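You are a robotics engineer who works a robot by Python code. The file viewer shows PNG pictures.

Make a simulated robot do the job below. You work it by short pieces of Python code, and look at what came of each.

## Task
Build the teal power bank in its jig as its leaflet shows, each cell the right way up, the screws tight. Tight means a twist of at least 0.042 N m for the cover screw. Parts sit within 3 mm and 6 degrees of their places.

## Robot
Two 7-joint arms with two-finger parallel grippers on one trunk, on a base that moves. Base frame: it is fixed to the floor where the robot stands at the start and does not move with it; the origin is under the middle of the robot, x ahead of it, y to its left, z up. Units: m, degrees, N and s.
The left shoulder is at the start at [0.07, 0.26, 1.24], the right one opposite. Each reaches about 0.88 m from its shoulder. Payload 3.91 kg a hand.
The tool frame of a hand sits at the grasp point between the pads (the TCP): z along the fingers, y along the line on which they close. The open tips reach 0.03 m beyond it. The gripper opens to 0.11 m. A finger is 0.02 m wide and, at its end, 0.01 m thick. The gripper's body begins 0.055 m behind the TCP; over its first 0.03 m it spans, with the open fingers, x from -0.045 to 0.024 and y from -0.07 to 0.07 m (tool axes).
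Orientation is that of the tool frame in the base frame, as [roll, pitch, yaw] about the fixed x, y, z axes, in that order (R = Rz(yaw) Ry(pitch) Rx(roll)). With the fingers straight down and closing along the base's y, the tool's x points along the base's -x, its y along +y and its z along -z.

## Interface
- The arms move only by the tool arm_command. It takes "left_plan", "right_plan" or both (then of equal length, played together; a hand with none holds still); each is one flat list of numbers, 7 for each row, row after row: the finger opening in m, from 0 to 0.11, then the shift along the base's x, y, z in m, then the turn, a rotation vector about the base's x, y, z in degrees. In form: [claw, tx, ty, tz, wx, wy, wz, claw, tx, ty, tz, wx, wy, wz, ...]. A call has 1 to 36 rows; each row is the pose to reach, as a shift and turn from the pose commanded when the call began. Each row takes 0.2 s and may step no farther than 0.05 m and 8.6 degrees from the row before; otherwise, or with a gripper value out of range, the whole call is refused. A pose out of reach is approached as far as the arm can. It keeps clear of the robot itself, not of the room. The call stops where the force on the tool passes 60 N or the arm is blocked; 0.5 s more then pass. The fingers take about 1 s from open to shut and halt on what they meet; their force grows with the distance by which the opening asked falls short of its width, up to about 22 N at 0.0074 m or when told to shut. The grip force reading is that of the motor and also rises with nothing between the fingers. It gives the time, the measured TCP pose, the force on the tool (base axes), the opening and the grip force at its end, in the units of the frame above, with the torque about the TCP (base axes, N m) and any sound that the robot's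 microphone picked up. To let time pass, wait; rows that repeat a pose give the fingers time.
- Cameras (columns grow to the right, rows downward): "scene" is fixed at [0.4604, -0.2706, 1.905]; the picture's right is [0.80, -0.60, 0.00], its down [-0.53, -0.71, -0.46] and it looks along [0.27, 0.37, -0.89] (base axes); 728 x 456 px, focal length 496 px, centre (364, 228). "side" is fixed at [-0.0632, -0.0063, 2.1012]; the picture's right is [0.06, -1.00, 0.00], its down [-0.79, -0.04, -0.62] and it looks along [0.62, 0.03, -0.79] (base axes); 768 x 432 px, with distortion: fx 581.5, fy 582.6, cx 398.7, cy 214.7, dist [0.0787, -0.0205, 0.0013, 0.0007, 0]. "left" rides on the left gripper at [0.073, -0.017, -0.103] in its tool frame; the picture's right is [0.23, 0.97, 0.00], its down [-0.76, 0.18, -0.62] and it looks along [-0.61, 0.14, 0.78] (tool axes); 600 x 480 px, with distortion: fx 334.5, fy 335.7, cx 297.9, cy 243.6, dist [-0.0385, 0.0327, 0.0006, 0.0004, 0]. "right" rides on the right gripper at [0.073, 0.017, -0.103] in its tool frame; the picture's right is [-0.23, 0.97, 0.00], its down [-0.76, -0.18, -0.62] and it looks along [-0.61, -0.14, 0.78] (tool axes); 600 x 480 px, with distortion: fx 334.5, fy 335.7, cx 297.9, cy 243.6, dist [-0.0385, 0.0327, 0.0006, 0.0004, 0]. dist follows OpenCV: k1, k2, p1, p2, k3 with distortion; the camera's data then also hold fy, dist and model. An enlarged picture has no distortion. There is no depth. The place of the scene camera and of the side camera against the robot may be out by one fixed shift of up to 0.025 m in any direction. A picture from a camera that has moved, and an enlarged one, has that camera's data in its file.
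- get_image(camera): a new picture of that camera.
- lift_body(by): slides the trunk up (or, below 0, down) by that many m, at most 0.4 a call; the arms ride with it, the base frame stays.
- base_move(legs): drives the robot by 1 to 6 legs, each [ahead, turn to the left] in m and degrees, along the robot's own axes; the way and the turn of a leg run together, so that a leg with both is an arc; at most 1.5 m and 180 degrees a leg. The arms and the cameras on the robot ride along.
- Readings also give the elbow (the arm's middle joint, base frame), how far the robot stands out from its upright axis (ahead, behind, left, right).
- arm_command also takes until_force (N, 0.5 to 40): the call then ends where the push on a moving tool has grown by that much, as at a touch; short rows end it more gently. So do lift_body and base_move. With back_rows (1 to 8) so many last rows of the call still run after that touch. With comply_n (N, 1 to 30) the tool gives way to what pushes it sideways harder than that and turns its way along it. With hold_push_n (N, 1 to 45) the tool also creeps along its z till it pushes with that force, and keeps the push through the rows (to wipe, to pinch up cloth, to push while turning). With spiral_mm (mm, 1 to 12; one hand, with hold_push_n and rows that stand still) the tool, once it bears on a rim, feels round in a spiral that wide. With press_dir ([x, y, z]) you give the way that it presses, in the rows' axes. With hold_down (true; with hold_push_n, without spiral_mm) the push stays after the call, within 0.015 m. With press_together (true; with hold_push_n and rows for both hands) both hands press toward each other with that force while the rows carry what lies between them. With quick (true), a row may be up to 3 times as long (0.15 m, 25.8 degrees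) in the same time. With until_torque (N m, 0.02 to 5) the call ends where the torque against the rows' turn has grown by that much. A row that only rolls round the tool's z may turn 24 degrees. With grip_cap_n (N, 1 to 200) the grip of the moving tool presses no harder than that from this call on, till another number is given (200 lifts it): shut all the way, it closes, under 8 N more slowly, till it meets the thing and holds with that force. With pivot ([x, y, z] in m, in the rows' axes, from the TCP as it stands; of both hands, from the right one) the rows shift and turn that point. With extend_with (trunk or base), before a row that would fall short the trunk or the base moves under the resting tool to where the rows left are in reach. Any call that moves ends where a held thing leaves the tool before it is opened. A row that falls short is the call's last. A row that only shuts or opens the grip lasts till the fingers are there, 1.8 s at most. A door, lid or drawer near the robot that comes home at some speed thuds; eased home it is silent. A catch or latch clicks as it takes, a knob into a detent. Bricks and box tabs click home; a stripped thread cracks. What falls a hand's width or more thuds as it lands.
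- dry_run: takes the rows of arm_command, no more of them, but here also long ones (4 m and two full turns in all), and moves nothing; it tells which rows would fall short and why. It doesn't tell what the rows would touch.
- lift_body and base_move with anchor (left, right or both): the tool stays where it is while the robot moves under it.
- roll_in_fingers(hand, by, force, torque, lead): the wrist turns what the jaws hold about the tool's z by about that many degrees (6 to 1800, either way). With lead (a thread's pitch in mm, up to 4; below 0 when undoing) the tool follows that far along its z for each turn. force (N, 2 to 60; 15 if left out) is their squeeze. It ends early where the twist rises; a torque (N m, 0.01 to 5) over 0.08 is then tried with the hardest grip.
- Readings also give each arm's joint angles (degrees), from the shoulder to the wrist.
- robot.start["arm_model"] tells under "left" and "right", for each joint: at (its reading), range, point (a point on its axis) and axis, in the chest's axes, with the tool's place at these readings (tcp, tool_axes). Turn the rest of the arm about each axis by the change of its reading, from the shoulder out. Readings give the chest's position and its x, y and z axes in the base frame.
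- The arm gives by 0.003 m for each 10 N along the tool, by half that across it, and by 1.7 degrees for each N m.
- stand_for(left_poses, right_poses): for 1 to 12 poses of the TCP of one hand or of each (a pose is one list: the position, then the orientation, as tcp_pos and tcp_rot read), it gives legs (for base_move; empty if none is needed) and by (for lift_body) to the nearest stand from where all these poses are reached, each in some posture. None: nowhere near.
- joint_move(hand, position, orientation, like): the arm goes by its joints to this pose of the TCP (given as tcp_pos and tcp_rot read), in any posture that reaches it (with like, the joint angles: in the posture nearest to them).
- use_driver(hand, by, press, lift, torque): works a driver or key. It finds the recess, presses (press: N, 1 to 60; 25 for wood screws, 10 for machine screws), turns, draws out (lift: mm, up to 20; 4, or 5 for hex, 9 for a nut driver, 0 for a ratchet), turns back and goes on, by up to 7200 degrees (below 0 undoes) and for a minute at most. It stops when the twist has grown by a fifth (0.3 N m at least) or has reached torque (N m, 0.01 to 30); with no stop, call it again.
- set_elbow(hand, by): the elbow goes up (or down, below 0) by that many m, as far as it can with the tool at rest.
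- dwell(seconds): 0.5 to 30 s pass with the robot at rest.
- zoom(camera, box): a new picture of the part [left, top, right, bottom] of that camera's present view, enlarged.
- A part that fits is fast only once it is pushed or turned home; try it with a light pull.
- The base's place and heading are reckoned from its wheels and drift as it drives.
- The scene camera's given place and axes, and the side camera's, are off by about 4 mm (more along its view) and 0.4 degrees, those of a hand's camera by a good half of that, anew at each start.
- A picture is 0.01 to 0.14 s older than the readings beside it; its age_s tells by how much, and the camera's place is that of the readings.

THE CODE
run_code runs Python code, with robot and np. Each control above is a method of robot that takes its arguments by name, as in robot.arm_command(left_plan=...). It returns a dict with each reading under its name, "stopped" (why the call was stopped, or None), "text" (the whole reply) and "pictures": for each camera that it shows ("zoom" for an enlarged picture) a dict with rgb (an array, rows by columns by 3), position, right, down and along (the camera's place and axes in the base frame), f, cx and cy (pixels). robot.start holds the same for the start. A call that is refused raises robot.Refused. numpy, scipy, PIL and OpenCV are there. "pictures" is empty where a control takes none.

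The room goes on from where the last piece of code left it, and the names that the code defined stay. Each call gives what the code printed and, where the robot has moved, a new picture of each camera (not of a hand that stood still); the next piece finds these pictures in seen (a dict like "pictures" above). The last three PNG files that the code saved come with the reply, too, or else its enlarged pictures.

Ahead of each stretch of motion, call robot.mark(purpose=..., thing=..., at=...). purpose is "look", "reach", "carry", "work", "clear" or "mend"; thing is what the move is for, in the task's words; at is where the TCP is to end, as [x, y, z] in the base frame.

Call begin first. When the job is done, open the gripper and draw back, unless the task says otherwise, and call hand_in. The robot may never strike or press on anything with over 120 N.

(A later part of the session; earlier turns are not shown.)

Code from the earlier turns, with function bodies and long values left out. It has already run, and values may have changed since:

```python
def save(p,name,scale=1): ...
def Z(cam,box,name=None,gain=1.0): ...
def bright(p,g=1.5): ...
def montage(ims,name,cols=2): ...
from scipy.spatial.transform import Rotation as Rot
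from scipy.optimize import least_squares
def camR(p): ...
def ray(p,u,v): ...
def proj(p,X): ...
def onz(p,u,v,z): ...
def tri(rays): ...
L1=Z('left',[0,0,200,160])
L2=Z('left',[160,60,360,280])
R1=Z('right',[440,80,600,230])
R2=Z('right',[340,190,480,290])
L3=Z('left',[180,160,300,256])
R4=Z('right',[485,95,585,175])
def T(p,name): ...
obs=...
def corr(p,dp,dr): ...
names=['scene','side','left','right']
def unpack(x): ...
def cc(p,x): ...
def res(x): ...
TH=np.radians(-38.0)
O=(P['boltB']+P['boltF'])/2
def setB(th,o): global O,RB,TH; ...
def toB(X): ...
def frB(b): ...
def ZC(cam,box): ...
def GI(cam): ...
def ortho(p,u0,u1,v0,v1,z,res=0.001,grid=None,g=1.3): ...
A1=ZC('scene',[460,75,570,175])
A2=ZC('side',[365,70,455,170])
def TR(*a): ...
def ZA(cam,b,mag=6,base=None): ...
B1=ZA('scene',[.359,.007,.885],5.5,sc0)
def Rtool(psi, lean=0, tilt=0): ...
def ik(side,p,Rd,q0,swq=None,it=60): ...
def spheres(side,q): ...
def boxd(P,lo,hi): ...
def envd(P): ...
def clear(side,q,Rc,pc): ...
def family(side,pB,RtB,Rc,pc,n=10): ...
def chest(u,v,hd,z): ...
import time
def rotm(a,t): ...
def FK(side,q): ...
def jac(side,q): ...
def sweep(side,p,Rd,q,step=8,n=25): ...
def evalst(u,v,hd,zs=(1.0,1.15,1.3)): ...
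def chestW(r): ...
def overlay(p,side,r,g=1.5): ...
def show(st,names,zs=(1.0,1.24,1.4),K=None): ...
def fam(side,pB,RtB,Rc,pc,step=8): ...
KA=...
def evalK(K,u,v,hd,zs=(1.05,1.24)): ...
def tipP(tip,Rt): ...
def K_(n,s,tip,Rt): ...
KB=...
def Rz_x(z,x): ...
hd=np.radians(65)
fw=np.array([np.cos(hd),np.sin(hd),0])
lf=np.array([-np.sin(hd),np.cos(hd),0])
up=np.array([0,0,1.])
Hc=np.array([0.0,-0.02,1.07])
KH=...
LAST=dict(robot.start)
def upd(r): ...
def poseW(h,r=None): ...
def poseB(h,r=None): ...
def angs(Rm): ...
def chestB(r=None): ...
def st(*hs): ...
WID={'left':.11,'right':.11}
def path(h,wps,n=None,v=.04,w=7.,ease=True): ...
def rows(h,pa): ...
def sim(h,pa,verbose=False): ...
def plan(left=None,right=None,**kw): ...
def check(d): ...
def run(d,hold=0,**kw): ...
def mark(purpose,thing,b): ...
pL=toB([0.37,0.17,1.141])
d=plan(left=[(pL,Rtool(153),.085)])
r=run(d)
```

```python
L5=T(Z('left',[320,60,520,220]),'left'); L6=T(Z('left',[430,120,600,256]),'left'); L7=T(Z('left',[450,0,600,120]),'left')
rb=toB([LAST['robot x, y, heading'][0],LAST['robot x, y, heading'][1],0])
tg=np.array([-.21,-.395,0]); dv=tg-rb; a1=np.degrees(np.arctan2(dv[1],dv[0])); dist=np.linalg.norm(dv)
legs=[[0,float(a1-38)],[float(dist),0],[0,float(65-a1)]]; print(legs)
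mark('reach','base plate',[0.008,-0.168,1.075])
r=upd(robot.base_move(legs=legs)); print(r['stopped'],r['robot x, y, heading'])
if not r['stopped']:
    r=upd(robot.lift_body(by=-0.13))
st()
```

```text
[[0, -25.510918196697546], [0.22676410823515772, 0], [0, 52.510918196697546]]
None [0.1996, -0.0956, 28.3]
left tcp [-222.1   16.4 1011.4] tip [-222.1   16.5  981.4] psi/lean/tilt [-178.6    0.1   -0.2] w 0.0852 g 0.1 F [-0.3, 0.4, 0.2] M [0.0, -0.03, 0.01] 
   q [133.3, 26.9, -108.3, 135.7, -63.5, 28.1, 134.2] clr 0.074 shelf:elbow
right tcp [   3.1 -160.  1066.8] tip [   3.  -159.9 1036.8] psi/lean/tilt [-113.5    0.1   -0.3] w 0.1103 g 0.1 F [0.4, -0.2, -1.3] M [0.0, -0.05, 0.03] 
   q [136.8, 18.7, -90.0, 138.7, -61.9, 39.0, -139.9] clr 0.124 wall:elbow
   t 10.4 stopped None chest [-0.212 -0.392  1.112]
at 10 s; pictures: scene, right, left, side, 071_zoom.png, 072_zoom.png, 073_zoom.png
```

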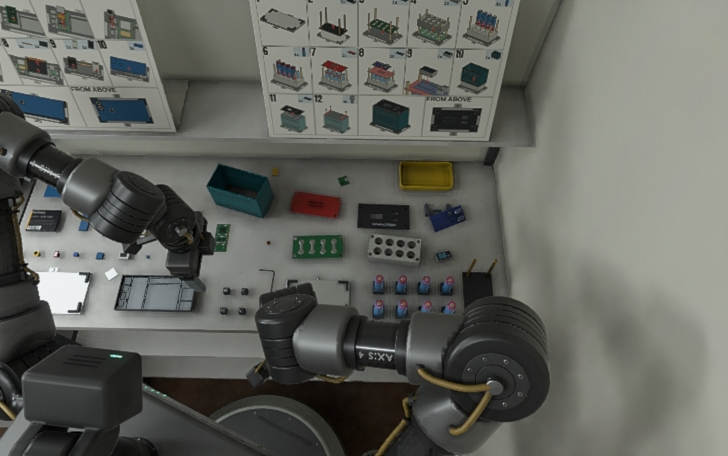

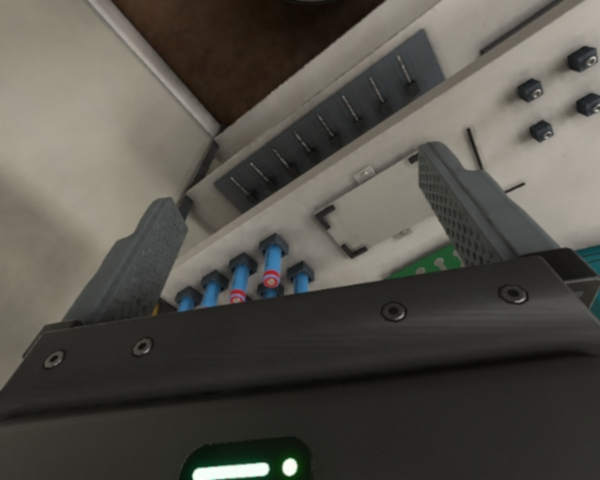

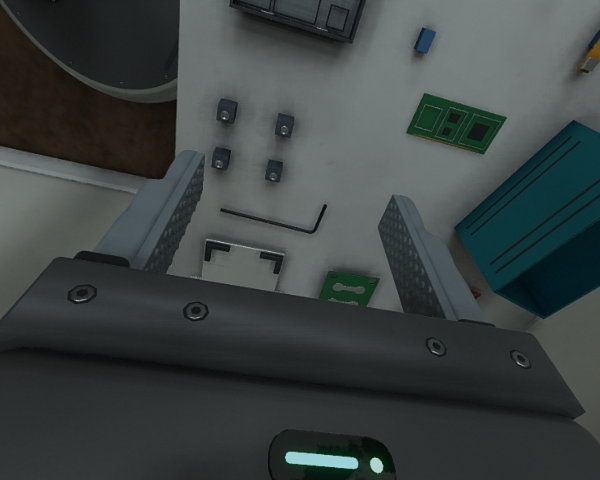

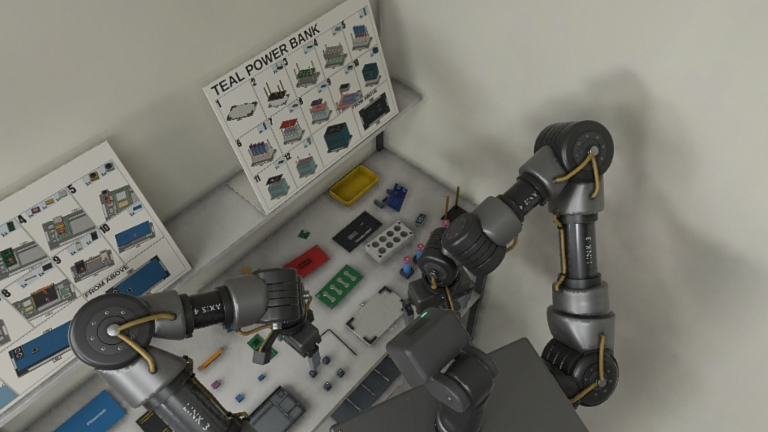

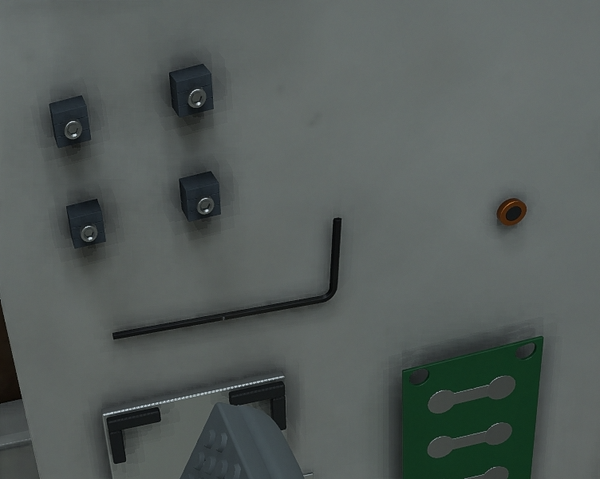

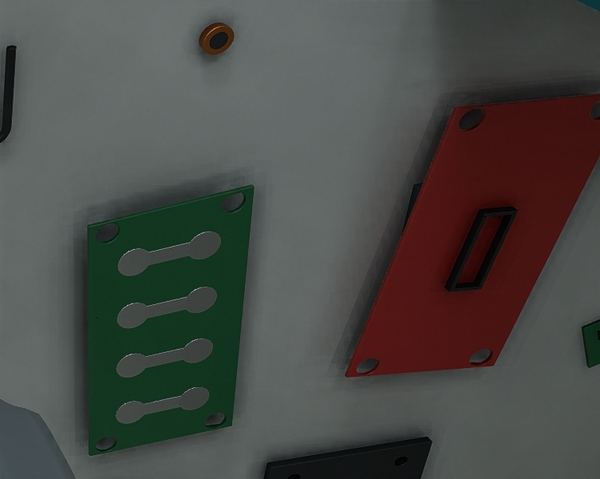

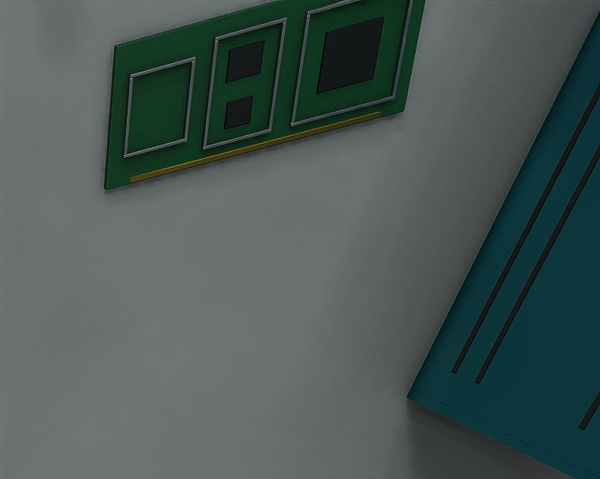

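```python
from scipy import ndimage as ndi
STOP={'n':2}
for p in (L1,L2,L3): p['stop']=('left',0,0)
for p in (R1,R2,R4): p['stop']=('right',0,0)
for p in (L5,L6,L7): p['stop']=('left',0,1)
def ZH(cam,box,full=False):
    p=T(robot.get_image(camera=cam)['pictures'][cam] if full else Z(cam,box),cam)
    if cam in('left','right'): p['stop']=(cam,1,LAST['time']); p['tool']=poseW(cam)
    return p
L8=ZH('left',[195,85,345,205]);L9=ZH('left',[195,190,395,350]);L10=ZH('left',[395,70,525,174])
R5=ZH('right',[490,35,600,155]);R6=ZH('right',[300,140,440,270]);R7=ZH('right',[215,220,335,316])
montage([bright(p,1.4) for p in (L8,L9,L10,R5,R6,R7)],'a.png',3)
S5=ZH('scene',[190,215,270,265]);D5=ZH('side',[295,250,385,320]);S6=ZH('scene',[280,225,356,272])
montage([bright(p,1.4) for p in (S5,D5,S6)],'b.png',2)
```

```text
at 10 s; pictures: a.png, b.png
```

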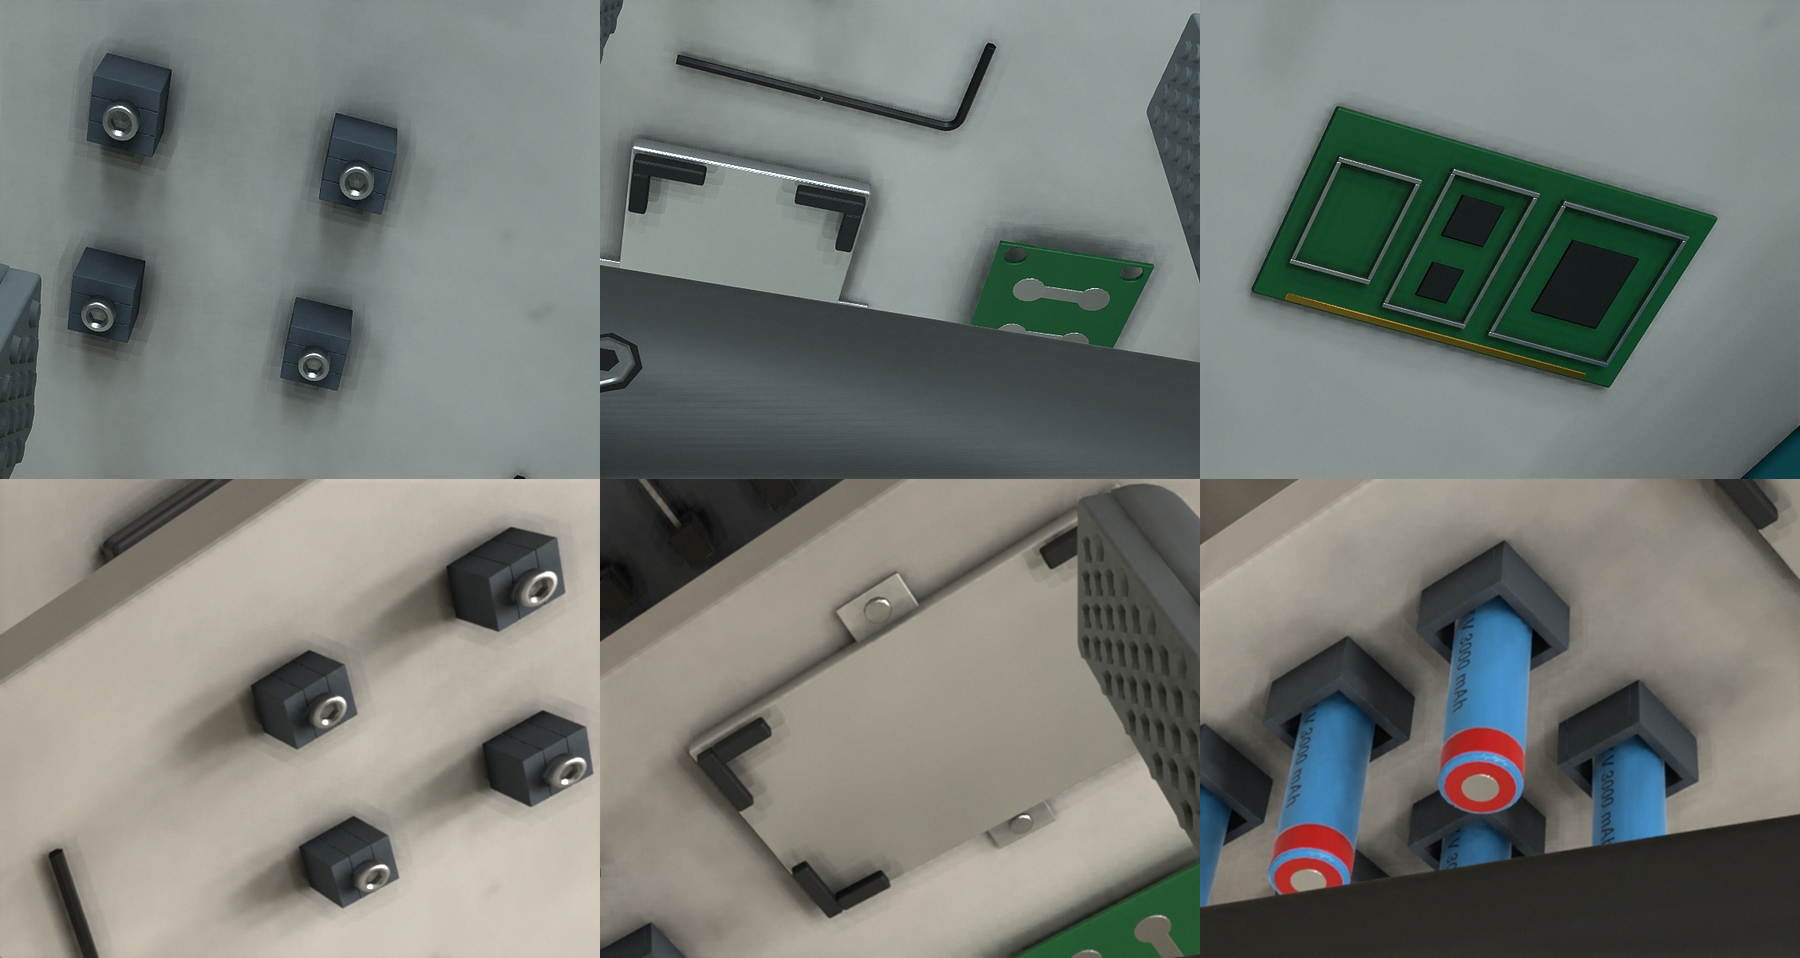

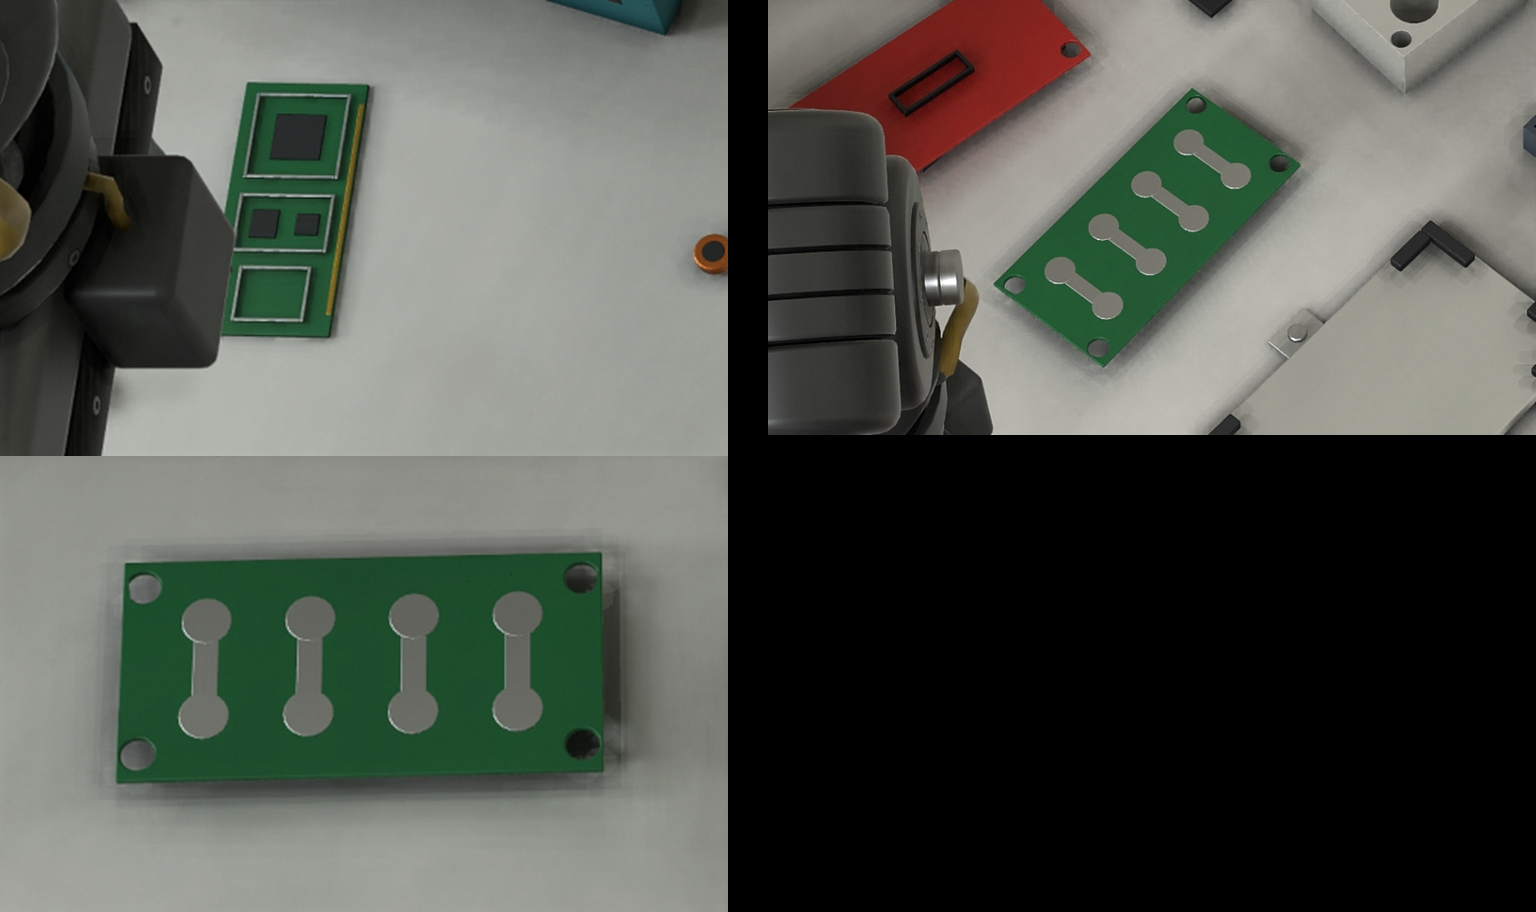

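```python
NOM={n:robot.start['pictures'][n] for n in('scene','side')}
def addobs(d):
    for k,v in d.items(): obs.setdefault(k,[]).extend(v)
addobs({'sFL':[(L5,73,129.5),(L8,120.5,122),(R5,539,587-479)],'sBL':[(L5,197,97.5),(L8,356.5,182),(R5,569,771-479)],
'sFR':[(L5,89.5,234),(L8,98,316),(R5,330,712-479)],'sBR':[(L5,205.5,206.5),(L8,313.5,366),(R5,374,877-479)],
'orange':[(L5,514,213),(L6,218.5,40),(S5,713,251)],'keytip':[(L5,337.5,219),(L9,992-600,45)],
'boltF':[(R6,877-600,610-479)],'boltB':[(R6,1021.5-600,822.5-479),(D5,1297-768,332)],
'c4':[(R7,1478.5-1200,787-479)],'c5':[(R7,1305.5-1200,879.5-479)],
'chipA':[(L7,351,54.5),(L10,1585-1200,283),(S5,297,136.5)],'chipB':[(L7,238,112),(L10,1439-1200,282.5),(S5,307.5,224)],
'gp0B':[(L6,205.5,245),(L9,1095-600,299.5),(S6,206.5,620.5-456),(D5,1059.5-768,270)],'gp0F':[(L6,133,262),(L9,1028.5-600,290),(S6,203.5,716-456),(D5,1107.5-768,305)],
'gp3B':[(L6,195,398.5),(S6,517.5,613.5-456),(D5,1188.5-768,142)],'gp3F':[(L6,129.5,412),(S6,517.5,708-456),(D5,1236-768,175)],
'gFL':[(L6,107,232),(L9,1015-600,255),(S6,138,753.5-456),(D5,1098-768,348)],
'rFL':[(L6,471.5,119)],'rFR':[(L6,367,365.5)],'rBR':[(L6,480.5,356)]})
for k in ('hcorB','shFL','shFR','shBL','shBR'): obs.pop(k,None)
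CALP={n:np.zeros(6) for n in names}; CALP['ep0']=np.zeros(3); STP={}; PT={}
def fix(p,C=None,S=None):
    C=CALP if C is None else C; S=STP if S is None else S
    n=p['name']; q=dict(p)
    if n in NOM: pos,Cm=NOM[n]['position'],camR(NOM[n])
    else:
        if 'raw' not in p: p['raw']=(np.array(p['position']),camR(p))
        pos,Cm=p['raw']; q['raw']=p['raw']
    U,_,Vt=np.linalg.svd(Cm);Cm=U@Vt
    c=C[n]; pos=pos+Cm.T@c[:3]; Cm=rotv(c[3:])@Cm
    if n not in NOM:
        s=S.get(p['stop'])
        if s is not None: pos=pos+s[:3]; Cm=Cm@rotv(s[3:]).T
        if p['stop'][1]==0:
            e=C['ep0'];Rz=rotv(np.array([0,0,e[2]])); pos=Rz@pos+[e[0],e[1],0]; Cm=Cm@Rz.T
    q['position']=pos;q['right'],q['down'],q['along']=Cm
    return q
def rotv(v):
    t=np.linalg.norm(v); return rotm(v/t,t) if t>1e-12 else np.eye(3)
EXTRA=[]
def bundle(sp=.0003,sr=.08,verbose=True):
    keys=[k for k in obs if len(obs[k])>=2]; pics={id(o[0]):o[0] for k in keys for o in obs[k]}
    stops=sorted({p['stop'] for p in pics.values() if 'stop' in p})
    for k in keys:
        if k not in PT: PT[k]=tri([ray(fix(p),u,v) for p,u,v in obs[k]])[0]
    byp={i:[] for i in pics}
    for j,k in enumerate(keys):
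        for p,u,v in obs[k]: byp[id(p)].append((j,u,v))
    byp={i:(np.array([a[0] for a in l]),np.array([a[1:] for a in l],float)) for i,l in byp.items()}
    x0=np.r_[np.concatenate([CALP[n] for n in names]),CALP['ep0'],np.concatenate([STP.get(s,np.zeros(6)) for s in stops]),np.concatenate([PT[k] for k in keys])]
    ns=27+6*len(stops)
    def un(x):
        C={n:x[6*i:6*i+6] for i,n in enumerate(names)};C['ep0']=x[24:27]
        return C,{s:x[27+6*i:33+6*i] for i,s in enumerate(stops)},x[ns:].reshape(-1,3)
    def res(x,detail=False):
        C,S,X=un(x); r=[]
        a=camR(NOM['scene']).T@C['scene'][:3];b=camR(NOM['side']).T@C['side'][:3]
        r+=[(a+b)/2/.02,(a-b)/.007,C['scene'][3:]/np.radians(.6),C['side'][3:]/np.radians(.6),C['ep0']/[.01,.01,.02]]
        for n in('left','right'): r+=[C[n][:3]/[.0018,.0018,.003],C[n][3:]/np.radians(.2)]
        for s in stops: r+=[S[s][:3]/sp,S[s][3:]/np.radians(sr)]
        for f in EXTRA: r.append(f(C,dict(zip(keys,X))))
        for i,p in pics.items():
            j,uv=byp[i]; e=(proj(fix(p,C,S),X[j])-uv)/p.get('sig',.8); r.append(e.ravel())
            if detail:
                for jj,ee in zip(j,e):
                    if np.abs(ee).max()>2.5: print('  big',keys[jj],p['name'],p.get('stop'),np.round(ee,1))
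        return np.concatenate(r)
    sol=least_squares(res,x0,x_scale=1e-3,loss='soft_l1',f_scale=2.,max_nfev=25)
    C,S,X=un(sol.x); CALP.update(C);STP.update(S);PT.update(dict(zip(keys,X)))
    f,b=PT['boltF'],PT['boltB'];d=b-f;o=(f+b)/2;o[2]=0;setB(np.arctan2(d[1],d[0])-np.pi/2,o)
    if verbose:
        res(sol.x,True); cov=np.sqrt(np.diag(np.linalg.inv(sol.jac.T@sol.jac)));u6=np.array([1e3]*3+[57.3]*3)
        print('cost',round(sol.cost,1),'n',len(sol.fun)-len(x0),'O',O,'TH',np.degrees(TH),'ep0',C['ep0']*[1e3,1e3,57.3])
        for i,n in enumerate(names): print(n,np.round(C[n]*u6,2),'+-',np.round(cov[6*i:6*i+6]*u6,2))
        print('stop rms',np.round(np.sqrt(np.mean([(S[s]*u6)**2 for s in stops],0)),2))
def pts_(*ks): 
    for k in ks: print(k,np.round(toB(PT[k])*1e3,1),end='; ')
    print()
t0=time.time();bundle();print(time.time()-t0)
pts_('boltF','boltB','sFL','sFR','sBL','sBR');pts_('pBL','pBR','pFL','pFR');pts_(*['c%d'%i for i in range(8)]);pts_('gp0B','gp0F','gp3B','gp3F');pts_('shFLb','shFRb','bFL','bFR','keytip');st()
```

```text
big boltF scene None [3.2 2.1]
  big boltB scene None [3. 1.]
  big rBR side None [-1.5  2.6]
  big c5 side None [-2.5  3.1]
  big c4 right ('right', 1, 10.4) [-0.5  4.3]
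cost 137.7 n 156 O [0.5996 0.0811 0.    ] TH -37.79590020381167 ep0 [-2.6701 -1.5456  0.2013]
scene [ 0.62  8.93 11.39 -0.6  -0.07 -0.06] +- [4.94 4.04 4.23 0.2  0.24 0.17]
side [-8.89 -0.64  2.05  0.1  -0.36 -0.06] +- [4.51 4.95 4.47 0.2  0.19 0.17]
left [ -5.3    2.37 -15.63   0.32   0.2   -0.32] +- [0.91 1.7  2.82 0.16 0.13 0.15]
right [ -0.89   0.82 -13.64   0.15  -0.12   0.25] +- [1.51 1.56 3.08 0.16 0.16 0.16]
stop rms [0.21 0.2  0.21 0.08 0.07 0.12]
6.383099317550659
boltF [  0.  -46.4 864.5]; boltB [ -0.   46.4 866. ]; sFL [-199.3  -32.9  877.1]; sFR [-159.3  -33.2  877.5]; sBL [-199.    12.   877.5]; sBR [-159.1   11.6  877.9]; 
pBL [326.6  50.9 965.8]; pBR [368.8  49.4 968. ]; pFL [324.9 -53.3 966.4]; pFR [367.6 -54.2 967.1]; 
c0 [132.6  20.9 933.9]; c1 [181.4  19.8 935.2]; c2 [230.4  19.2 935.8]; c3 [278.8  18.1 937.4]; c4 [133.1 -31.7 929.8]; c5 [182.  -32.6 929.5]; c6 [230.  -34.9 935.4]; c7 [278.4 -35.9 937.5]; 
gp0B [-43.1 131.7 873.7]; gp0F [-42.  106.5 873.6]; gp3B [ 31.  133.7 875.5]; gp3F [ 32.1 108.8 875.3]; 
shFLb [-257.3  231.6  864.7]; shFRb [-139.6  195.3  864.7]; bFL [262.5 158.7 875.7]; bFR [336.4 190.5 879.1]; keytip [-133.4   65.4  862.6]; 
left tcp [-213.9   25.5 1011.4] tip [-213.8   25.6  981.4] psi/lean/tilt [-178.8    0.1   -0.2] w 0.0852 g 0.1 F [-0.3, 0.4, 0.2] M [0.0, -0.03, 0.01] 
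   q [133.3, 26.9, -108.3, 135.7, -63.5, 28.1, 134.2] clr 0.064 shelf:elbow
right tcp [  10.8 -151.7 1066.8] tip [  10.6 -151.6 1036.8] psi/lean/tilt [-113.7    0.1   -0.3] w 0.1103 g 0.1 F [0.4, -0.2, -1.3] M [0.0, -0.05, 0.03] 
   q [136.8, 18.7, -90.0, 138.7, -61.9, 39.0, -139.9] clr 0.117 wall:elbow
   t 10.4 stopped None chest [-0.205 -0.383  1.112]
at 10 s; pictures: none, as the robot has not moved
```

```python
def rawp(p):
    q=dict(p)
    if p['name'] in NOM:
        for k in('position','right','down','along'): q[k]=NOM[p['name']][k]
    return q
for lab,sel in [('L0-R0',[('left',0,0),('right',0,0)]),('L0b-R0',[('left',0,1),('right',0,0)]),('L0-L0b',[('left',0,1),('left',0,0)]),('L1-R1',[('left',1,10.4),('right',1,10.4)]),('fixed',[None])]:
    print(lab)
    for k in ['sFL','sFR','sBL','sBR','orange','keytip','gFL','rFL','rFR','rBR','boltF']:
        o=[a for a in obs[k] if a[0].get('stop') in sel]
        if len({(a[0]['name'],a[0].get('stop')) for a in o})>=2:
            X,e=tri([ray(rawp(p),u,v) for p,u,v in o]);print('  ',k,np.round(X*1e3,1),np.round(max(e)*1e3,2))
for p in (L8,R5,L5,L1,S5,D5): print(p['name'],p['position'],p['along'],p['f'],p['cx'],p['cy'])
for h,p in(('left',L8),('right',R5)):
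    t,Rm=p['tool'];print(Rm.T@(p['position']-t),Rm.T@camR(p).T)
```

```text
L0-R0
   orange [599.4 262.3 846.5] 2.23
   keytip [546.8 217.2 844.8] 2.92
   boltF [584.   44.4 844.7] 2.3
L0b-R0
   sFL [432.9 177.6 863.1] 0.52
   sFR [464.7 152.8 862.8] 0.25
   sBL [460.9 213.2 863.4] 0.82
   sBR [492.7 188.2 862.8] 0.44
   orange [600.  261.1 846.9] 1.09
   keytip [547.5 215.6 845.6] 1.39
L0-L0b
   orange [597.8 261.9 848.4] 1.96
   keytip [545.  217.4 845.5] 1.77
   gFL [626.2 195.1 853.7] 1.42
   rFL [688.6 300.8 854.5] 1.54
   rFR [762.4 223.7 853.6] 1.63
   rBR [794.8 254.2 853.5] 1.27
L1-R1
   sFL [430.1 181.5 865.5] 0.22
   sFR [461.6 157.1 865.1] 0.37
   sBL [457.8 216.6 865.6] 0.63
   sBR [489.3 192.1 865.2] 0.66
fixed
   sFL [417.  173.1 888.2] 1.84
   sFR [448.4 148.6 888.2] 1.75
   sBL [444.6 208.4 888.3] 1.94
   sBR [475.8 183.9 888.7] 1.9
   orange [580.  255.1 875.5] 2.62
   keytip [528.5 210.4 874. ] 1.91
   gFL [608.8 189.4 881.6] 2.26
   rFL [670.1 293.2 883.2] 2.3
   rFR [742.3 217.2 883.8] 2.27
   rBR [773.7 247.2 884.1] 2.43
   boltF [565.6  41.7 875.2] 1.9
left [0.3786 0.2619 1.113 ] [ 0.5745 -0.2493 -0.7796] 1322.2 411.7 630.9
right [ 0.4423 -0.0637  1.1682] [ 0.6004  0.1684 -0.7818] 1322.2 -623.8 831.0
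left [0.3253 0.2302 1.2431] [ 0.3865 -0.4908 -0.7809] 991.3 -65.6 548.4
left [0.4751 0.3086 1.2422] [ 0.6072  0.1398 -0.7822] 987.8 889.6 726.1
scene [ 0.4604 -0.2706  1.905 ] [ 0.2739  0.3653 -0.8897] 4515.5 1583.4 118.8
side [-0.0632 -0.0063  2.1012] [ 0.6167  0.0343 -0.7865] 3632.1 749.6 -219.5
[ 0.0717 -0.0162 -0.1018] [[ 0.2272 -0.7603 -0.6085]
 [ 0.9739  0.1793  0.1397]
 [ 0.003  -0.6244  0.7812]]
[ 0.0725  0.0192 -0.1014] [[-0.2288 -0.7614 -0.6066]
 [ 0.9735 -0.1789 -0.1426]
 [ 0.0001 -0.6231  0.7821]]
at 10 s; pictures: none, as the robot has not moved
```

```python
NH={'left':np.array([.073,-.017,-.103]),'right':np.array([.073,.017,-.103])}
def cmp(h,p,t,Rm):
    print(h,'tool',np.round(Rm.T@(p['position']-t)*1e3,1),'world off',np.round((p['position']-t-Rm@NH[h])*1e3,1),'along',Rm.T@p['along'],'right',Rm.T@p['right'])
for h in('left','right'): cmp(h,robot.start['pictures'][h],*poseW(h,robot.start))
cmp('left',L5,np.array([0.3697, 0.1704, 1.1402]),Rot.from_euler('xyz',[179.8,0,114.8],degrees=True).as_matrix())
cmp('left',L8,*L8['tool']);cmp('right',R5,*R5['tool'])
for h in('left','right'):
    r=robot.get_image(camera=h); cmp(h,r['pictures'][h],*poseW(h)); print(r.keys())
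    cmp(h,seen[h],*poseW(h))
    Rc,pc=chestW(LAST);t,Rm,_,_=FK(h,LAST[h+'_joint angles']);print('FK-read',(Rc@t+pc-poseW(h)[0])*1e3,Rot.from_matrix(Rc@Rm@poseW(h)[1].T).as_rotvec(degrees=True))
print(LAST['text'])
```

```text
left tool [  72.4  -15.5 -101.1] world off [ 0.6  1.5 -1.9] along [-0.6086  0.1398  0.7811] right [0.2259 0.9742 0.0017]
right tool [  72.1   16.1 -102.9] world off [ 0.9 -0.9 -0.1] along [-0.607  -0.1412  0.7821] right [-0.2263  0.9741  0.0003]
left tool [  72.9  -14.9 -103. ] world off [ 2.   0.8 -0. ] along [-0.6077  0.1423  0.7814] right [ 0.2279  0.9737 -0.    ]
left tool [  71.7  -16.2 -101.8] world off [ 1.5 -0.1 -1.2] along [-0.6085  0.1397  0.7812] right [0.2272 0.9739 0.003 ]
right tool [  72.5   19.2 -101.4] world off [-0.6  2.2 -1.6] along [-0.6066 -0.1426  0.7821] right [-0.2288  0.9735  0.0001]
left tool [  71.7  -16.2 -101.8] world off [ 1.5 -0.1 -1.2] along [-0.6085  0.1397  0.7812] right [0.2272 0.9739 0.003 ]
dict_keys(['stopped', 'text', 'taken', 'pictures'])
left tool [  71.7  -16.2 -101.8] world off [ 1.5 -0.1 -1.2] along [-0.6085  0.1397  0.7812] right [0.2272 0.9739 0.003 ]
FK-read [ 0.6176 -1.5932  0.1249] [-0.1295 -0.0386 -0.0595]
right tool [  72.5   19.2 -101.4] world off [-0.6  2.2 -1.6] along [-0.6066 -0.1426  0.7821] right [-0.2288  0.9735  0.0001]
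dict_keys(['stopped', 'text', 'taken', 'pictures'])
right tool [  72.5   19.2 -101.4] world off [-0.6  2.2 -1.6] along [-0.6066 -0.1426  0.7821] right [-0.2288  0.9735  0.0001]
FK-read [-0.99    0.3561 -1.1303] [-0.1546 -0.0679  0.0142]
time: 10.4
left_tcp_pos: [0.4462, 0.2323, 1.0114]
left_tcp_rot: [179.8, 0.1, 143.4]
left_ft_force: [-0.3, 0.4, 0.2]
left_moment: [0.0, -0.03, 0.01]
left_width: 0.0852
left_grip_force: 0.1
left_joint angles: [133.3, 26.9, -108.3, 135.7, -63.5, 28.1, 134.2]
left_elbow: [0.3044, 0.416, 1.3475]
right_tcp_pos: [0.5151, -0.0454, 1.0668]
right_tcp_rot: [179.7, 0.1, -151.5]
right_ft_force: [0.4, -0.2, -1.3]
right_moment: [0.0, -0.05, 0.03]
right_width: 0.1103
right_grip_force: 0.1
right_joint angles: [136.8, 18.7, -90.0, 138.7, -61.9, 39.0, -139.9]
right_elbow: [0.6526, -0.2517, 1.3832]
trunk travel left (down, up): [-0.62, 0.32]
robot x, y, heading: [0.1996, -0.0956, 28.2]
stands out: [0.431, 0.284, 0.478, 0.42]
chest position: [0.2023, -0.096, 1.1122]
chest axes: [[0.8794, 0.476, 0.0001], [-0.476, 0.8794, 0.0], [-0.0001, 0.0, 1.0]]
at 10 s; pictures: none, as the robot has not moved
```

```python
def orth(M):
    U,_,Vt=np.linalg.svd(M);return U@Vt
MC={'left':orth(np.array([[.2270,.9739,0],[-.761,.1775,-.624],[-.6077,.1416,.7814]])),'right':orth(np.array([[-.2270,.9739,0],[-.761,-.1775,-.624],[-.6077,-.1416,.7814]]))}
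for p in (L1,L2,L3): p['tool']=poseW('left',robot.start)
for p in (R1,R2,R4): p['tool']=poseW('right',robot.start)
for p in (L5,L6,L7): p['tool']=(np.array([0.3697, 0.1704, 1.1402]),Rot.from_euler('xyz',[179.8,0,114.8],degrees=True).as_matrix())
def fix(p,C=None,S=None):
    C=CALP if C is None else C; S=STP if S is None else S
    n=p['name']; 
    if 'raw2' not in p:
        if n in NOM: p['raw2']=(NOM[n]['position'],orth(camR(NOM[n])))
        else:
            t,Rm=p['tool']; Ca=camR(p) if 'raw' not in p else p['raw'][1]
            Ra=orth(Rm+Ca.T@MC[n]); p['raw2']=(t,Ra)
    q=dict(p); c=C[n]
    if n in NOM: pos,Cm=p['raw2']
    else:
        t,Rm=p['raw2']; s=S.get(p['stop'])
        if s is not None: t=t+s[:3]; Rm=rotv(s[3:])@Rm
        if p['stop'][1]==0:
            e=C['ep0'];Rz=rotv(np.array([0,0,e[2]])); t=Rz@t+[e[0],e[1],0]; Rm=Rz@Rm
        pos=t+Rm@NH[n]; Cm=MC[n]@Rm.T; q['toolc']=(t,Rm)
    pos=pos+Cm.T@c[:3]; Cm=rotv(c[3:])@Cm
    q['position']=pos;q['right'],q['down'],q['along']=Cm
    return q
from scipy.sparse import lil_matrix
def bundle(sp=.0003,sr=.06,verbose=True):
    keys=[k for k in obs if len(obs[k])>=2]; pics={id(o[0]):o[0] for k in keys for o in obs[k]}
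    stops=sorted({p['stop'] for p in pics.values() if 'stop' in p}); si={s:i for i,s in enumerate(stops)}
    for k in keys:
        if k not in PT: PT[k]=tri([ray(fix(p),u,v) for p,u,v in obs[k]])[0]
    byp={i:[] for i in pics}
    for j,k in enumerate(keys):
        for p,u,v in obs[k]: byp[id(p)].append((j,u,v))
    byp={i:(np.array([a[0] for a in l]),np.array([a[1:] for a in l],float)) for i,l in byp.items()}
    x=np.r_[np.concatenate([CALP[n] for n in names]),CALP['ep0'],np.concatenate([STP.get(s,np.zeros(6)) for s in stops]),np.concatenate([PT[k] for k in keys])]
    ns=27+6*len(stops)
    def un(x):
        C={n:x[6*i:6*i+6] for i,n in enumerate(names)};C['ep0']=x[24:27]
        return C,{s:x[27+6*i:33+6*i] for i,s in enumerate(stops)},x[ns:].reshape(-1,3)
    def prior(x):
        C,S,X=un(x)
        a=camR(NOM['scene']).T@C['scene'][:3];b=camR(NOM['side']).T@C['side'][:3]
        r=[(a+b)/2/.02,(a-b)/.006,C['scene'][3:]/np.radians(.5),C['side'][3:]/np.radians(.5),C['ep0']/[.01,.01,.02]]
        for n in('left','right'): r+=[C[n][:3]/[.0018,.0018,.0025],C[n][3:]/np.radians(.2)]
        for s in stops: r+=[S[s][:3]/sp,S[s][3:]/np.radians(sr)]
        for f in EXTRA: r.append(np.atleast_1d(f(C,dict(zip(keys,X)))))
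        return np.concatenate(r)
    def pres(i,x):
        C,S,X=un(x);j,uv=byp[i];p=pics[i]; return ((proj(fix(p,C,S),X[j])-uv)/p.get('sig',.8)).ravel()
    h=1e-6
    for it in range(8):
        r0=prior(x);J0=np.zeros((len(r0),len(x)))
        for c in range(len(x)):
            y=x.copy();y[c]+=h;J0[:,c]=(prior(y)-r0)/h
        Rr=[r0];Js=[J0];raw={}
        for i,p in pics.items():
            e=pres(i,x);raw[i]=e;J=np.zeros((len(e),len(x)));ni=names.index(p['name'])
            cols=list(range(6*ni,6*ni+6))
            if 'stop' in p: cols+=list(range(27+6*si[p['stop']],33+6*si[p['stop']]))+([24,25,26] if p['stop'][1]==0 else [])
            for c in cols:
                y=x.copy();y[c]+=h;J[:,c]=(pres(i,y)-e)/h
            for a in range(3):
                y=x.copy();y[ns+a::3]+=h;de=(pres(i,y)-e)/h
                for m,j in enumerate(byp[i][0]): J[2*m:2*m+2,ns+3*j+a]=de[2*m:2*m+2]
            w=1/np.sqrt(np.maximum(1,np.abs(e)/2)) if it else np.ones(len(e));Rr.append(e*w);Js.append(J*w[:,None])
        r=np.concatenate(Rr);J=np.vstack(Js);H=J.T@J;dx=-np.linalg.solve(H+1e-3*np.eye(len(x)),J.T@r);x=x+dx
        if np.abs(dx).max()<2e-5 and it>1: break
    C,S,X=un(x); CALP.update(C);STP.update(S);PT.update(dict(zip(keys,X)))
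    f,b=PT['boltF'],PT['boltB'];d=b-f;o=(f+b)/2;o[2]=0
    if not globals().get('FROZEN'): setB(np.arctan2(d[1],d[0])-np.pi/2,o)
    if verbose:
        for i,e in raw.items():
            for jj,ee in zip(byp[i][0],e.reshape(-1,2)):
                if np.abs(ee).max()>2.5: print('  big',keys[jj],pics[i]['name'],pics[i].get('stop'),np.round(ee,1))
        cov=np.sqrt(np.diag(np.linalg.inv(H)));u6=np.array([1e3]*3+[57.3]*3)
        print('chi2',round(r@r,1),'dof',len(r)-len(x),'O',O,'TH',round(np.degrees(TH),2),'ep0',C['ep0']*[1e3,1e3,57.3])
        for i,n in enumerate(names): print(n,np.round(C[n]*u6,2),'+-',np.round(cov[6*i:6*i+6]*u6,2))
        print('stop rms',np.round(np.sqrt(np.mean([(S[s]*u6)**2 for s in stops],0)),2))
for n in names: CALP[n]=np.zeros(6)
STP.clear();PT.clear()
t0=time.time();bundle();print(time.time()-t0)
pts_('boltF','boltB','sFL','sFR','sBL','sBR');pts_('pBL','pBR','pFL','pFR');pts_(*['c%d'%i for i in range(8)]);pts_('gp0B','gp0F','gp3B','gp3F');pts_('shFLb','shFRb','bFL','bFR','keytip');st()
```

```text
big keytip right ('right', 0, 0) [ 0.5 -2.5]
chi2 77.7 dof 156 O [0.607  0.0842 0.    ] TH -37.9 ep0 [-0.5228  0.7816  0.1615]
scene [ 6.24 -9.9  11.42  0.32 -0.12 -0.06] +- [3.72 3.25 2.86 0.16 0.18 0.12]
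side [-3.27 -6.16 12.83  0.4  -0.01 -0.01] +- [3.55 3.82 3.05 0.15 0.14 0.13]
left [-1.28  1.08 -2.21 -0.19  0.01 -0.12] +- [0.7  1.17 1.42 0.11 0.1  0.11]
right [ 0.4  -2.46  0.11  0.02 -0.19  0.23] +- [1.32 1.28 1.54 0.13 0.12 0.12]
stop rms [0.1  0.21 0.08 0.03 0.01 0.02]
0.17256498336791992
boltF [  0.  -47.  850.1]; boltB [  0.   47.  850.9]; sFL [-200.5  -34.6  865.1]; sFR [-160.4  -34.6  865.1]; sBL [-200.4   10.6  865.2]; sBR [-160.3   10.4  865.2]; 
pBL [336.4  59.3 937.7]; pBR [380.6  58.8 937.8]; pFL [335.3 -47.3 938.4]; pFR [380.  -47.3 937. ]; 
c0 [135.9  24.4 913.5]; c1 [186.1  24.2 913. ]; c2 [236.6  24.6 911.4]; c3 [286.9  24.5 910.7]; c4 [135.8 -30.5 912.5]; c5 [186.2 -30.8 912.2]; c6 [236.4 -30.6 911.3]; c7 [286.6 -30.8 911.1]; 
gp0B [-43.1 133.3 857.3]; gp0F [-42.  107.7 857.4]; gp3B [ 32.1 136.4 857.2]; gp3F [ 33.2 111.1 857.1]; 
shFLb [-259.8  233.3  848.3]; shFRb [-140.9  197.5  847.4]; bFL [269.4 167.1 847.7]; bFR [346.1 201.4 847.8]; keytip [-134.7   65.2  848.3]; 
left tcp [-217.9   18.1 1011.4] tip [-217.9   18.2  981.4] psi/lean/tilt [-178.7    0.1   -0.2] w 0.0852 g 0.1 F [-0.3, 0.4, 0.2] M [0.0, -0.03, 0.01] 
   q [133.3, 26.9, -108.3, 135.7, -63.5, 28.1, 134.2] clr 0.072 shelf:elbow
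right tcp [   7.  -158.7 1066.8] tip [   6.9 -158.6 1036.8] psi/lean/tilt [-113.6    0.1   -0.3] w 0.1103 g 0.1 F [0.4, -0.2, -1.3] M [0.0, -0.05, 0.03] 
   q [136.8, 18.7, -90.0, 138.7, -61.9, 39.0, -139.9] clr 0.120 wall:elbow
   t 10.4 stopped None chest [-0.209 -0.391  1.112]
at 10 s; pictures: none, as the robot has not moved
```

```python
def ZC(cam,box): return fix(ZH(cam,box))
def GI(cam): return fix(ZH(cam,None,True))
def TR(*a):
    X,e=tri([ray(fix(p),u,v) for p,u,v in a]); return np.round(toB(X)*1e3,1),np.round(np.array(e)*1e3,1)
def OZ(p,u,v,z): return toB(onz(fix(p),u,v,z))
def ontool(p,u,v,ax,val):
    q=fix(p);t,Rm=q['toolc'];o,d=ray(q,u,v);o=Rm.T@(o-t);d=Rm.T@d
    return o+d*(val-o[ax])/d[ax]
ZT=.847
print('shelf',TR((A1,447,311),(A2,1208-768,110)),TR((A1,441,328),(A2,1203-768,127)))
print('bench edge',OZ(B1,483,0,ZT),OZ(B1,535,455,ZT),'dark',OZ(B1,493,0,ZT),OZ(B1,547,455,ZT))
Lf=GI('left');Rf=GI('right')
F1=ZC('left',[60,130,260,290]);F2=ZC('left',[350,180,550,340]);F3=ZC('right',[30,185,230,345]);F4=ZC('right',[400,130,600,290])
montage([bright(p,1.5) for p in (F1,F2,F3,F4)],'a.png')
print('rail ends',ontool(Lf,56,258,0,.024),ontool(Lf,545,330,0,.024))
W1=ZC('scene',[470,230,560,350]);W2=ZC('side',[390,180,560,330])
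montage([bright(p,1.5) for p in (W1,W2)],'b.png')
```

```text
shelf (array([ 424.4,  223.8, 1124.1]), array([0.4, 0.4])) (array([ 428.7,  229.9, 1104.6]), array([0., 0.]))
bench edge [0.4273 0.1244 0.847 ] [ 0.4259 -0.0704  0.847 ] dark [0.4315 0.1245 0.847 ] [ 0.4306 -0.0703  0.847 ]
rail ends [ 0.024 -0.053 -0.059] [ 0.024   0.0524 -0.0573]
at 10 s; pictures: a.png, b.png
```

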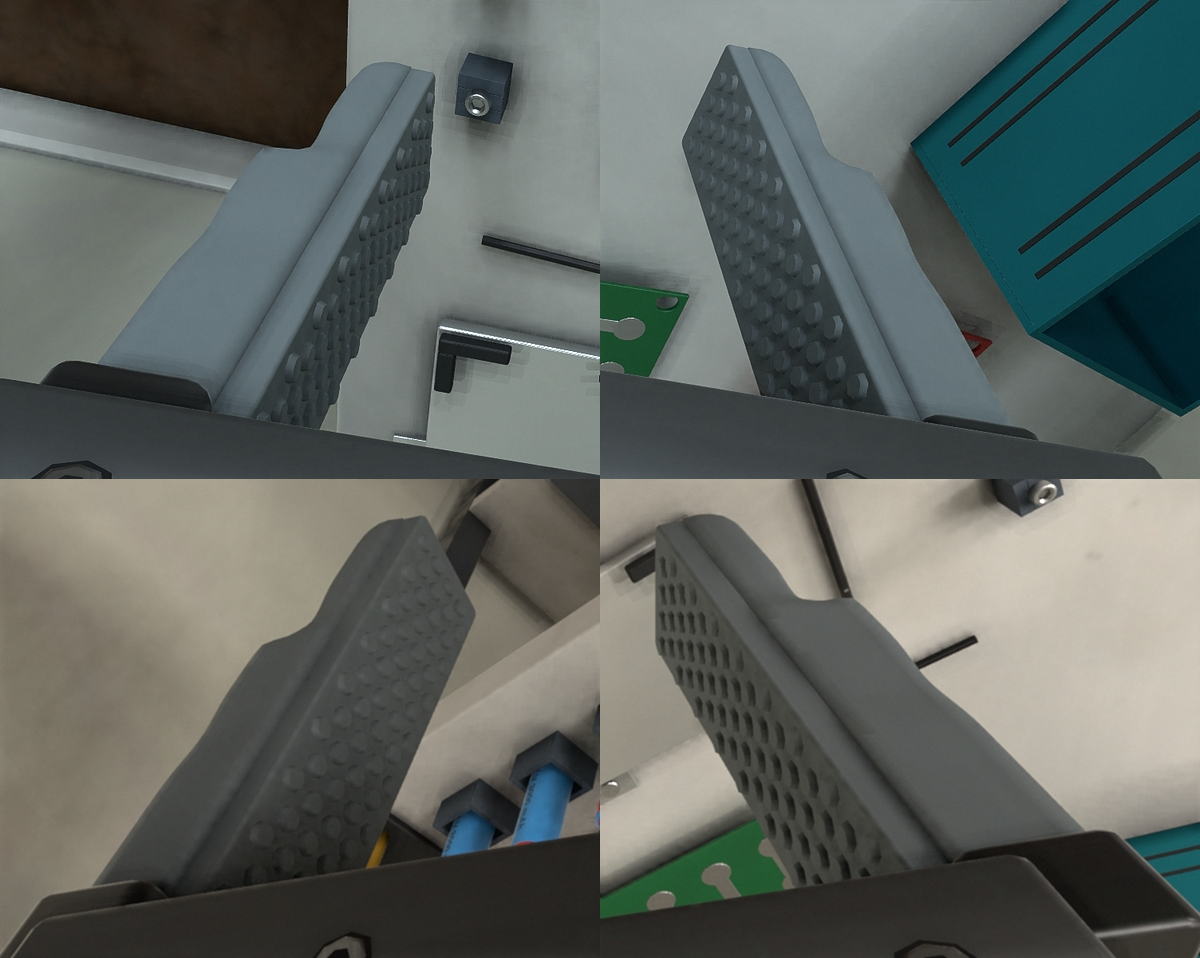

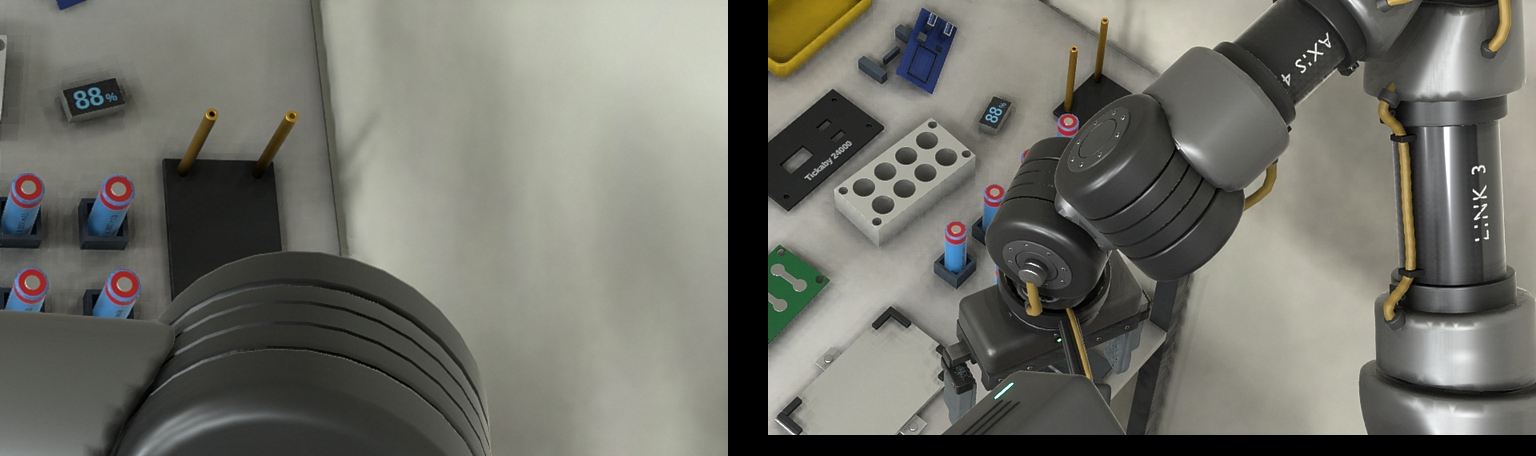

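```python
fc=[(F1,436,72,1,-1,.0852),(F1,431,181,-1,-1,.0852),(F2,126,44,1,1,.0852),(F2,81,143,-1,1,.0852),(F3,425,36,1,-1,.1103),(F3,478,131,-1,-1,.1103),(F4,55,47,1,1,.1103),(F4,55,164,-1,1,.1103)]
for p,u,v,sx,sy,w in fc: print(p['name'],np.round(ontool(p,u,v,1,sy*w/2)*1e3,1),np.round(ontool(p,u,v,2,.03)*1e3,1))
def spheres(side,q):
    t,Rm,p,a=FK(side,q); S=[];N=[]
    def add(n,c,r): S.append(np.r_[c,r]);N.append(n)
    for f in np.linspace(0.2,1,5): add('upper',p[1]+(p[3]-p[1])*f,.052)
    for d in(-.03,.03): add('elbow',p[3]+a[3]*d,.058)
    for f in np.linspace(0,.8,5): add('fore',p[3]+(p[4]-p[3])*f,.042)
    for d in(-.022,0,.022): add('j5',p[4]+a[4]*d,.042); add('j6',p[5]+a[5]*d*.8,.039)
    add('j7',t-Rm[:,2]*.135,.04)
    for y in(-.038,0,.038):
        for x in(-.025,.004): add('body',t+Rm@[x,y,-.075],.023)
    add('motor',t+Rm@[-.045,0,-.115],.028)
    add('cam',t+Rm@[.08,.017*(1 if side=='right' else -1),-.112],.022)
    return np.array(S),N
def envd(P):
    return {'wall':.431-P[:,0],'shelf':boxd(P,np.array([-1,.225,1.103]),np.array([.5,.5,1.6])),'bench':boxd(P,np.array([-1,-.078,0]),np.array([.5,.5,ZT]))}
d=plan(right=[([.10,-.04,1.06],Rtool(175),.095),([.24,0.03,1.03],Rtool(115),.08)],w=7.5); check(d)
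sim('right',path('right',[([.10,-.04,1.06],Rtool(175),.095),([.24,0.03,1.03],Rtool(115),.08),([.357,.006,1.0],Rtool(90)),([.357,.006,.878],Rtool(90))]),True)
```

```text
left [ 10.8 -42.6  23.5] [  7.6 -43.8  30. ]
left [ -7.3 -42.6  24.8] [-10.5 -43.6  30. ]
left [ 6.4 42.6 31.3] [ 7. 42. 30.]
left [-13.   42.6  30.9] [-12.5  42.2  30. ]
right [ 12.1 -55.1  29.6] [ 11.8 -55.4  30. ]
right [ -6.8 -55.2  30.2] [ -6.6 -55.   30. ]
right [ 9.4 55.1 34.4] [11.5 53.9 30. ]
right [-9.7 55.1 34.5] [-6.9 53.9 30. ]
sim right 20 rows, worst (0.059, 'wall:elbow', 19) end q [ 124.   24. -116.   87.  -81.   31.  -80.] unreached []
dry: every row is in reach
0 [ 137.   19.  -91.  138.  -63.   39. -139.] (0.11683342343994496, 'wall:elbow')
1 [ 136.   20.  -93.  136.  -64.   38. -136.] (0.11183419678153028, 'wall:elbow')
2 [ 136.   20.  -95.  134.  -65.   38. -133.] (0.10740939356072554, 'wall:elbow')
3 [ 135.   21.  -96.  132.  -67.   38. -129.] (0.10353383709701935, 'wall:elbow')
4 [ 135.   21.  -98.  129.  -68.   37. -126.] (0.10018536967973579, 'wall:elbow')
5 [ 134.   21.  -99.  127.  -69.   37. -123.] (0.097344577844519, 'wall:elbow')
6 [ 134.   21. -101.  124.  -70.   36. -119.] (0.09499509965878572, 'wall:elbow')
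7 [ 133.   22. -102.  122.  -71.   36. -116.] (0.09312395271155971, 'wall:elbow')
8 [ 133.   21. -103.  119.  -72.   36. -113.] (0.09172190169790428, 'wall:elbow')
9 [ 132.   21. -105.  116.  -73.   35. -109.] (0.09078388588693587, 'wall:elbow')
10 [ 131.   21. -106.  113.  -74.   35. -106.] (0.08894698661305556, 'wall:elbow')
11 [ 131.   22. -107.  111.  -75.   34. -103.] (0.08278768616259446, 'wall:elbow')
12 [ 130.   23. -109.  109.  -76.   34. -100.] (0.07730600335269466, 'wall:elbow')
13 [ 129.   24. -110.  106.  -77.   33.  -97.] (0.07250294557854342, 'wall:elbow')
14 [ 128.   24. -111.  103.  -78.   33.  -93.] (0.06838205505159156, 'wall:elbow')
15 [ 127.   24. -113.  100.  -79.   32.  -90.] (0.06495101915784074, 'wall:elbow')
16 [ 127.   25. -114.   97.  -79.   32.  -87.] (0.06222407504175131, 'wall:elbow')
17 [ 126.   25. -115.   93.  -80.   32.  -85.] (0.06022514416358637, 'wall:elbow')
18 [ 125.   24. -116.   89.  -81.   31.  -82.] (0.05899213247818568, 'wall:elbow')
19 [ 124.   26. -117.   86.  -81.   31.  -79.] (0.0500530631250694, 'wall:elbow')
20 [ 123.   29. -119.   84.  -82.   30.  -77.] (0.036692787736161574, 'wall:elbow')
21 [ 122.   31. -121.   81.  -82.   29.  -76.] (0.02544863091500315, 'wall:elbow')
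22 [ 121.   33. -122.   78.  -82.   28.  -74.] (0.01379141829214877, 'wall:body')
23 [ 118.   34. -122.   80.  -79.   25.  -72.] (0.007241753854677062, 'wall:elbow')
24 [ 114.   35. -122.   81.  -75.   22.  -70.] (0.0008731012946496738, 'wall:elbow')
25 [ 111.   36. -122.   82.  -73.   19.  -69.] (-0.0023046955826413543, 'wall:elbow')
26 [ 109.   36. -122.   82.  -71.   18.  -69.] (-0.00342810009644879, 'wall:elbow')
sim right 27 rows, worst (-0.003, 'wall:elbow', 26) end q [ 109.   36. -122.   82.  -71.   18.  -69.] unreached []
at 10 s; pictures: scene, side
```

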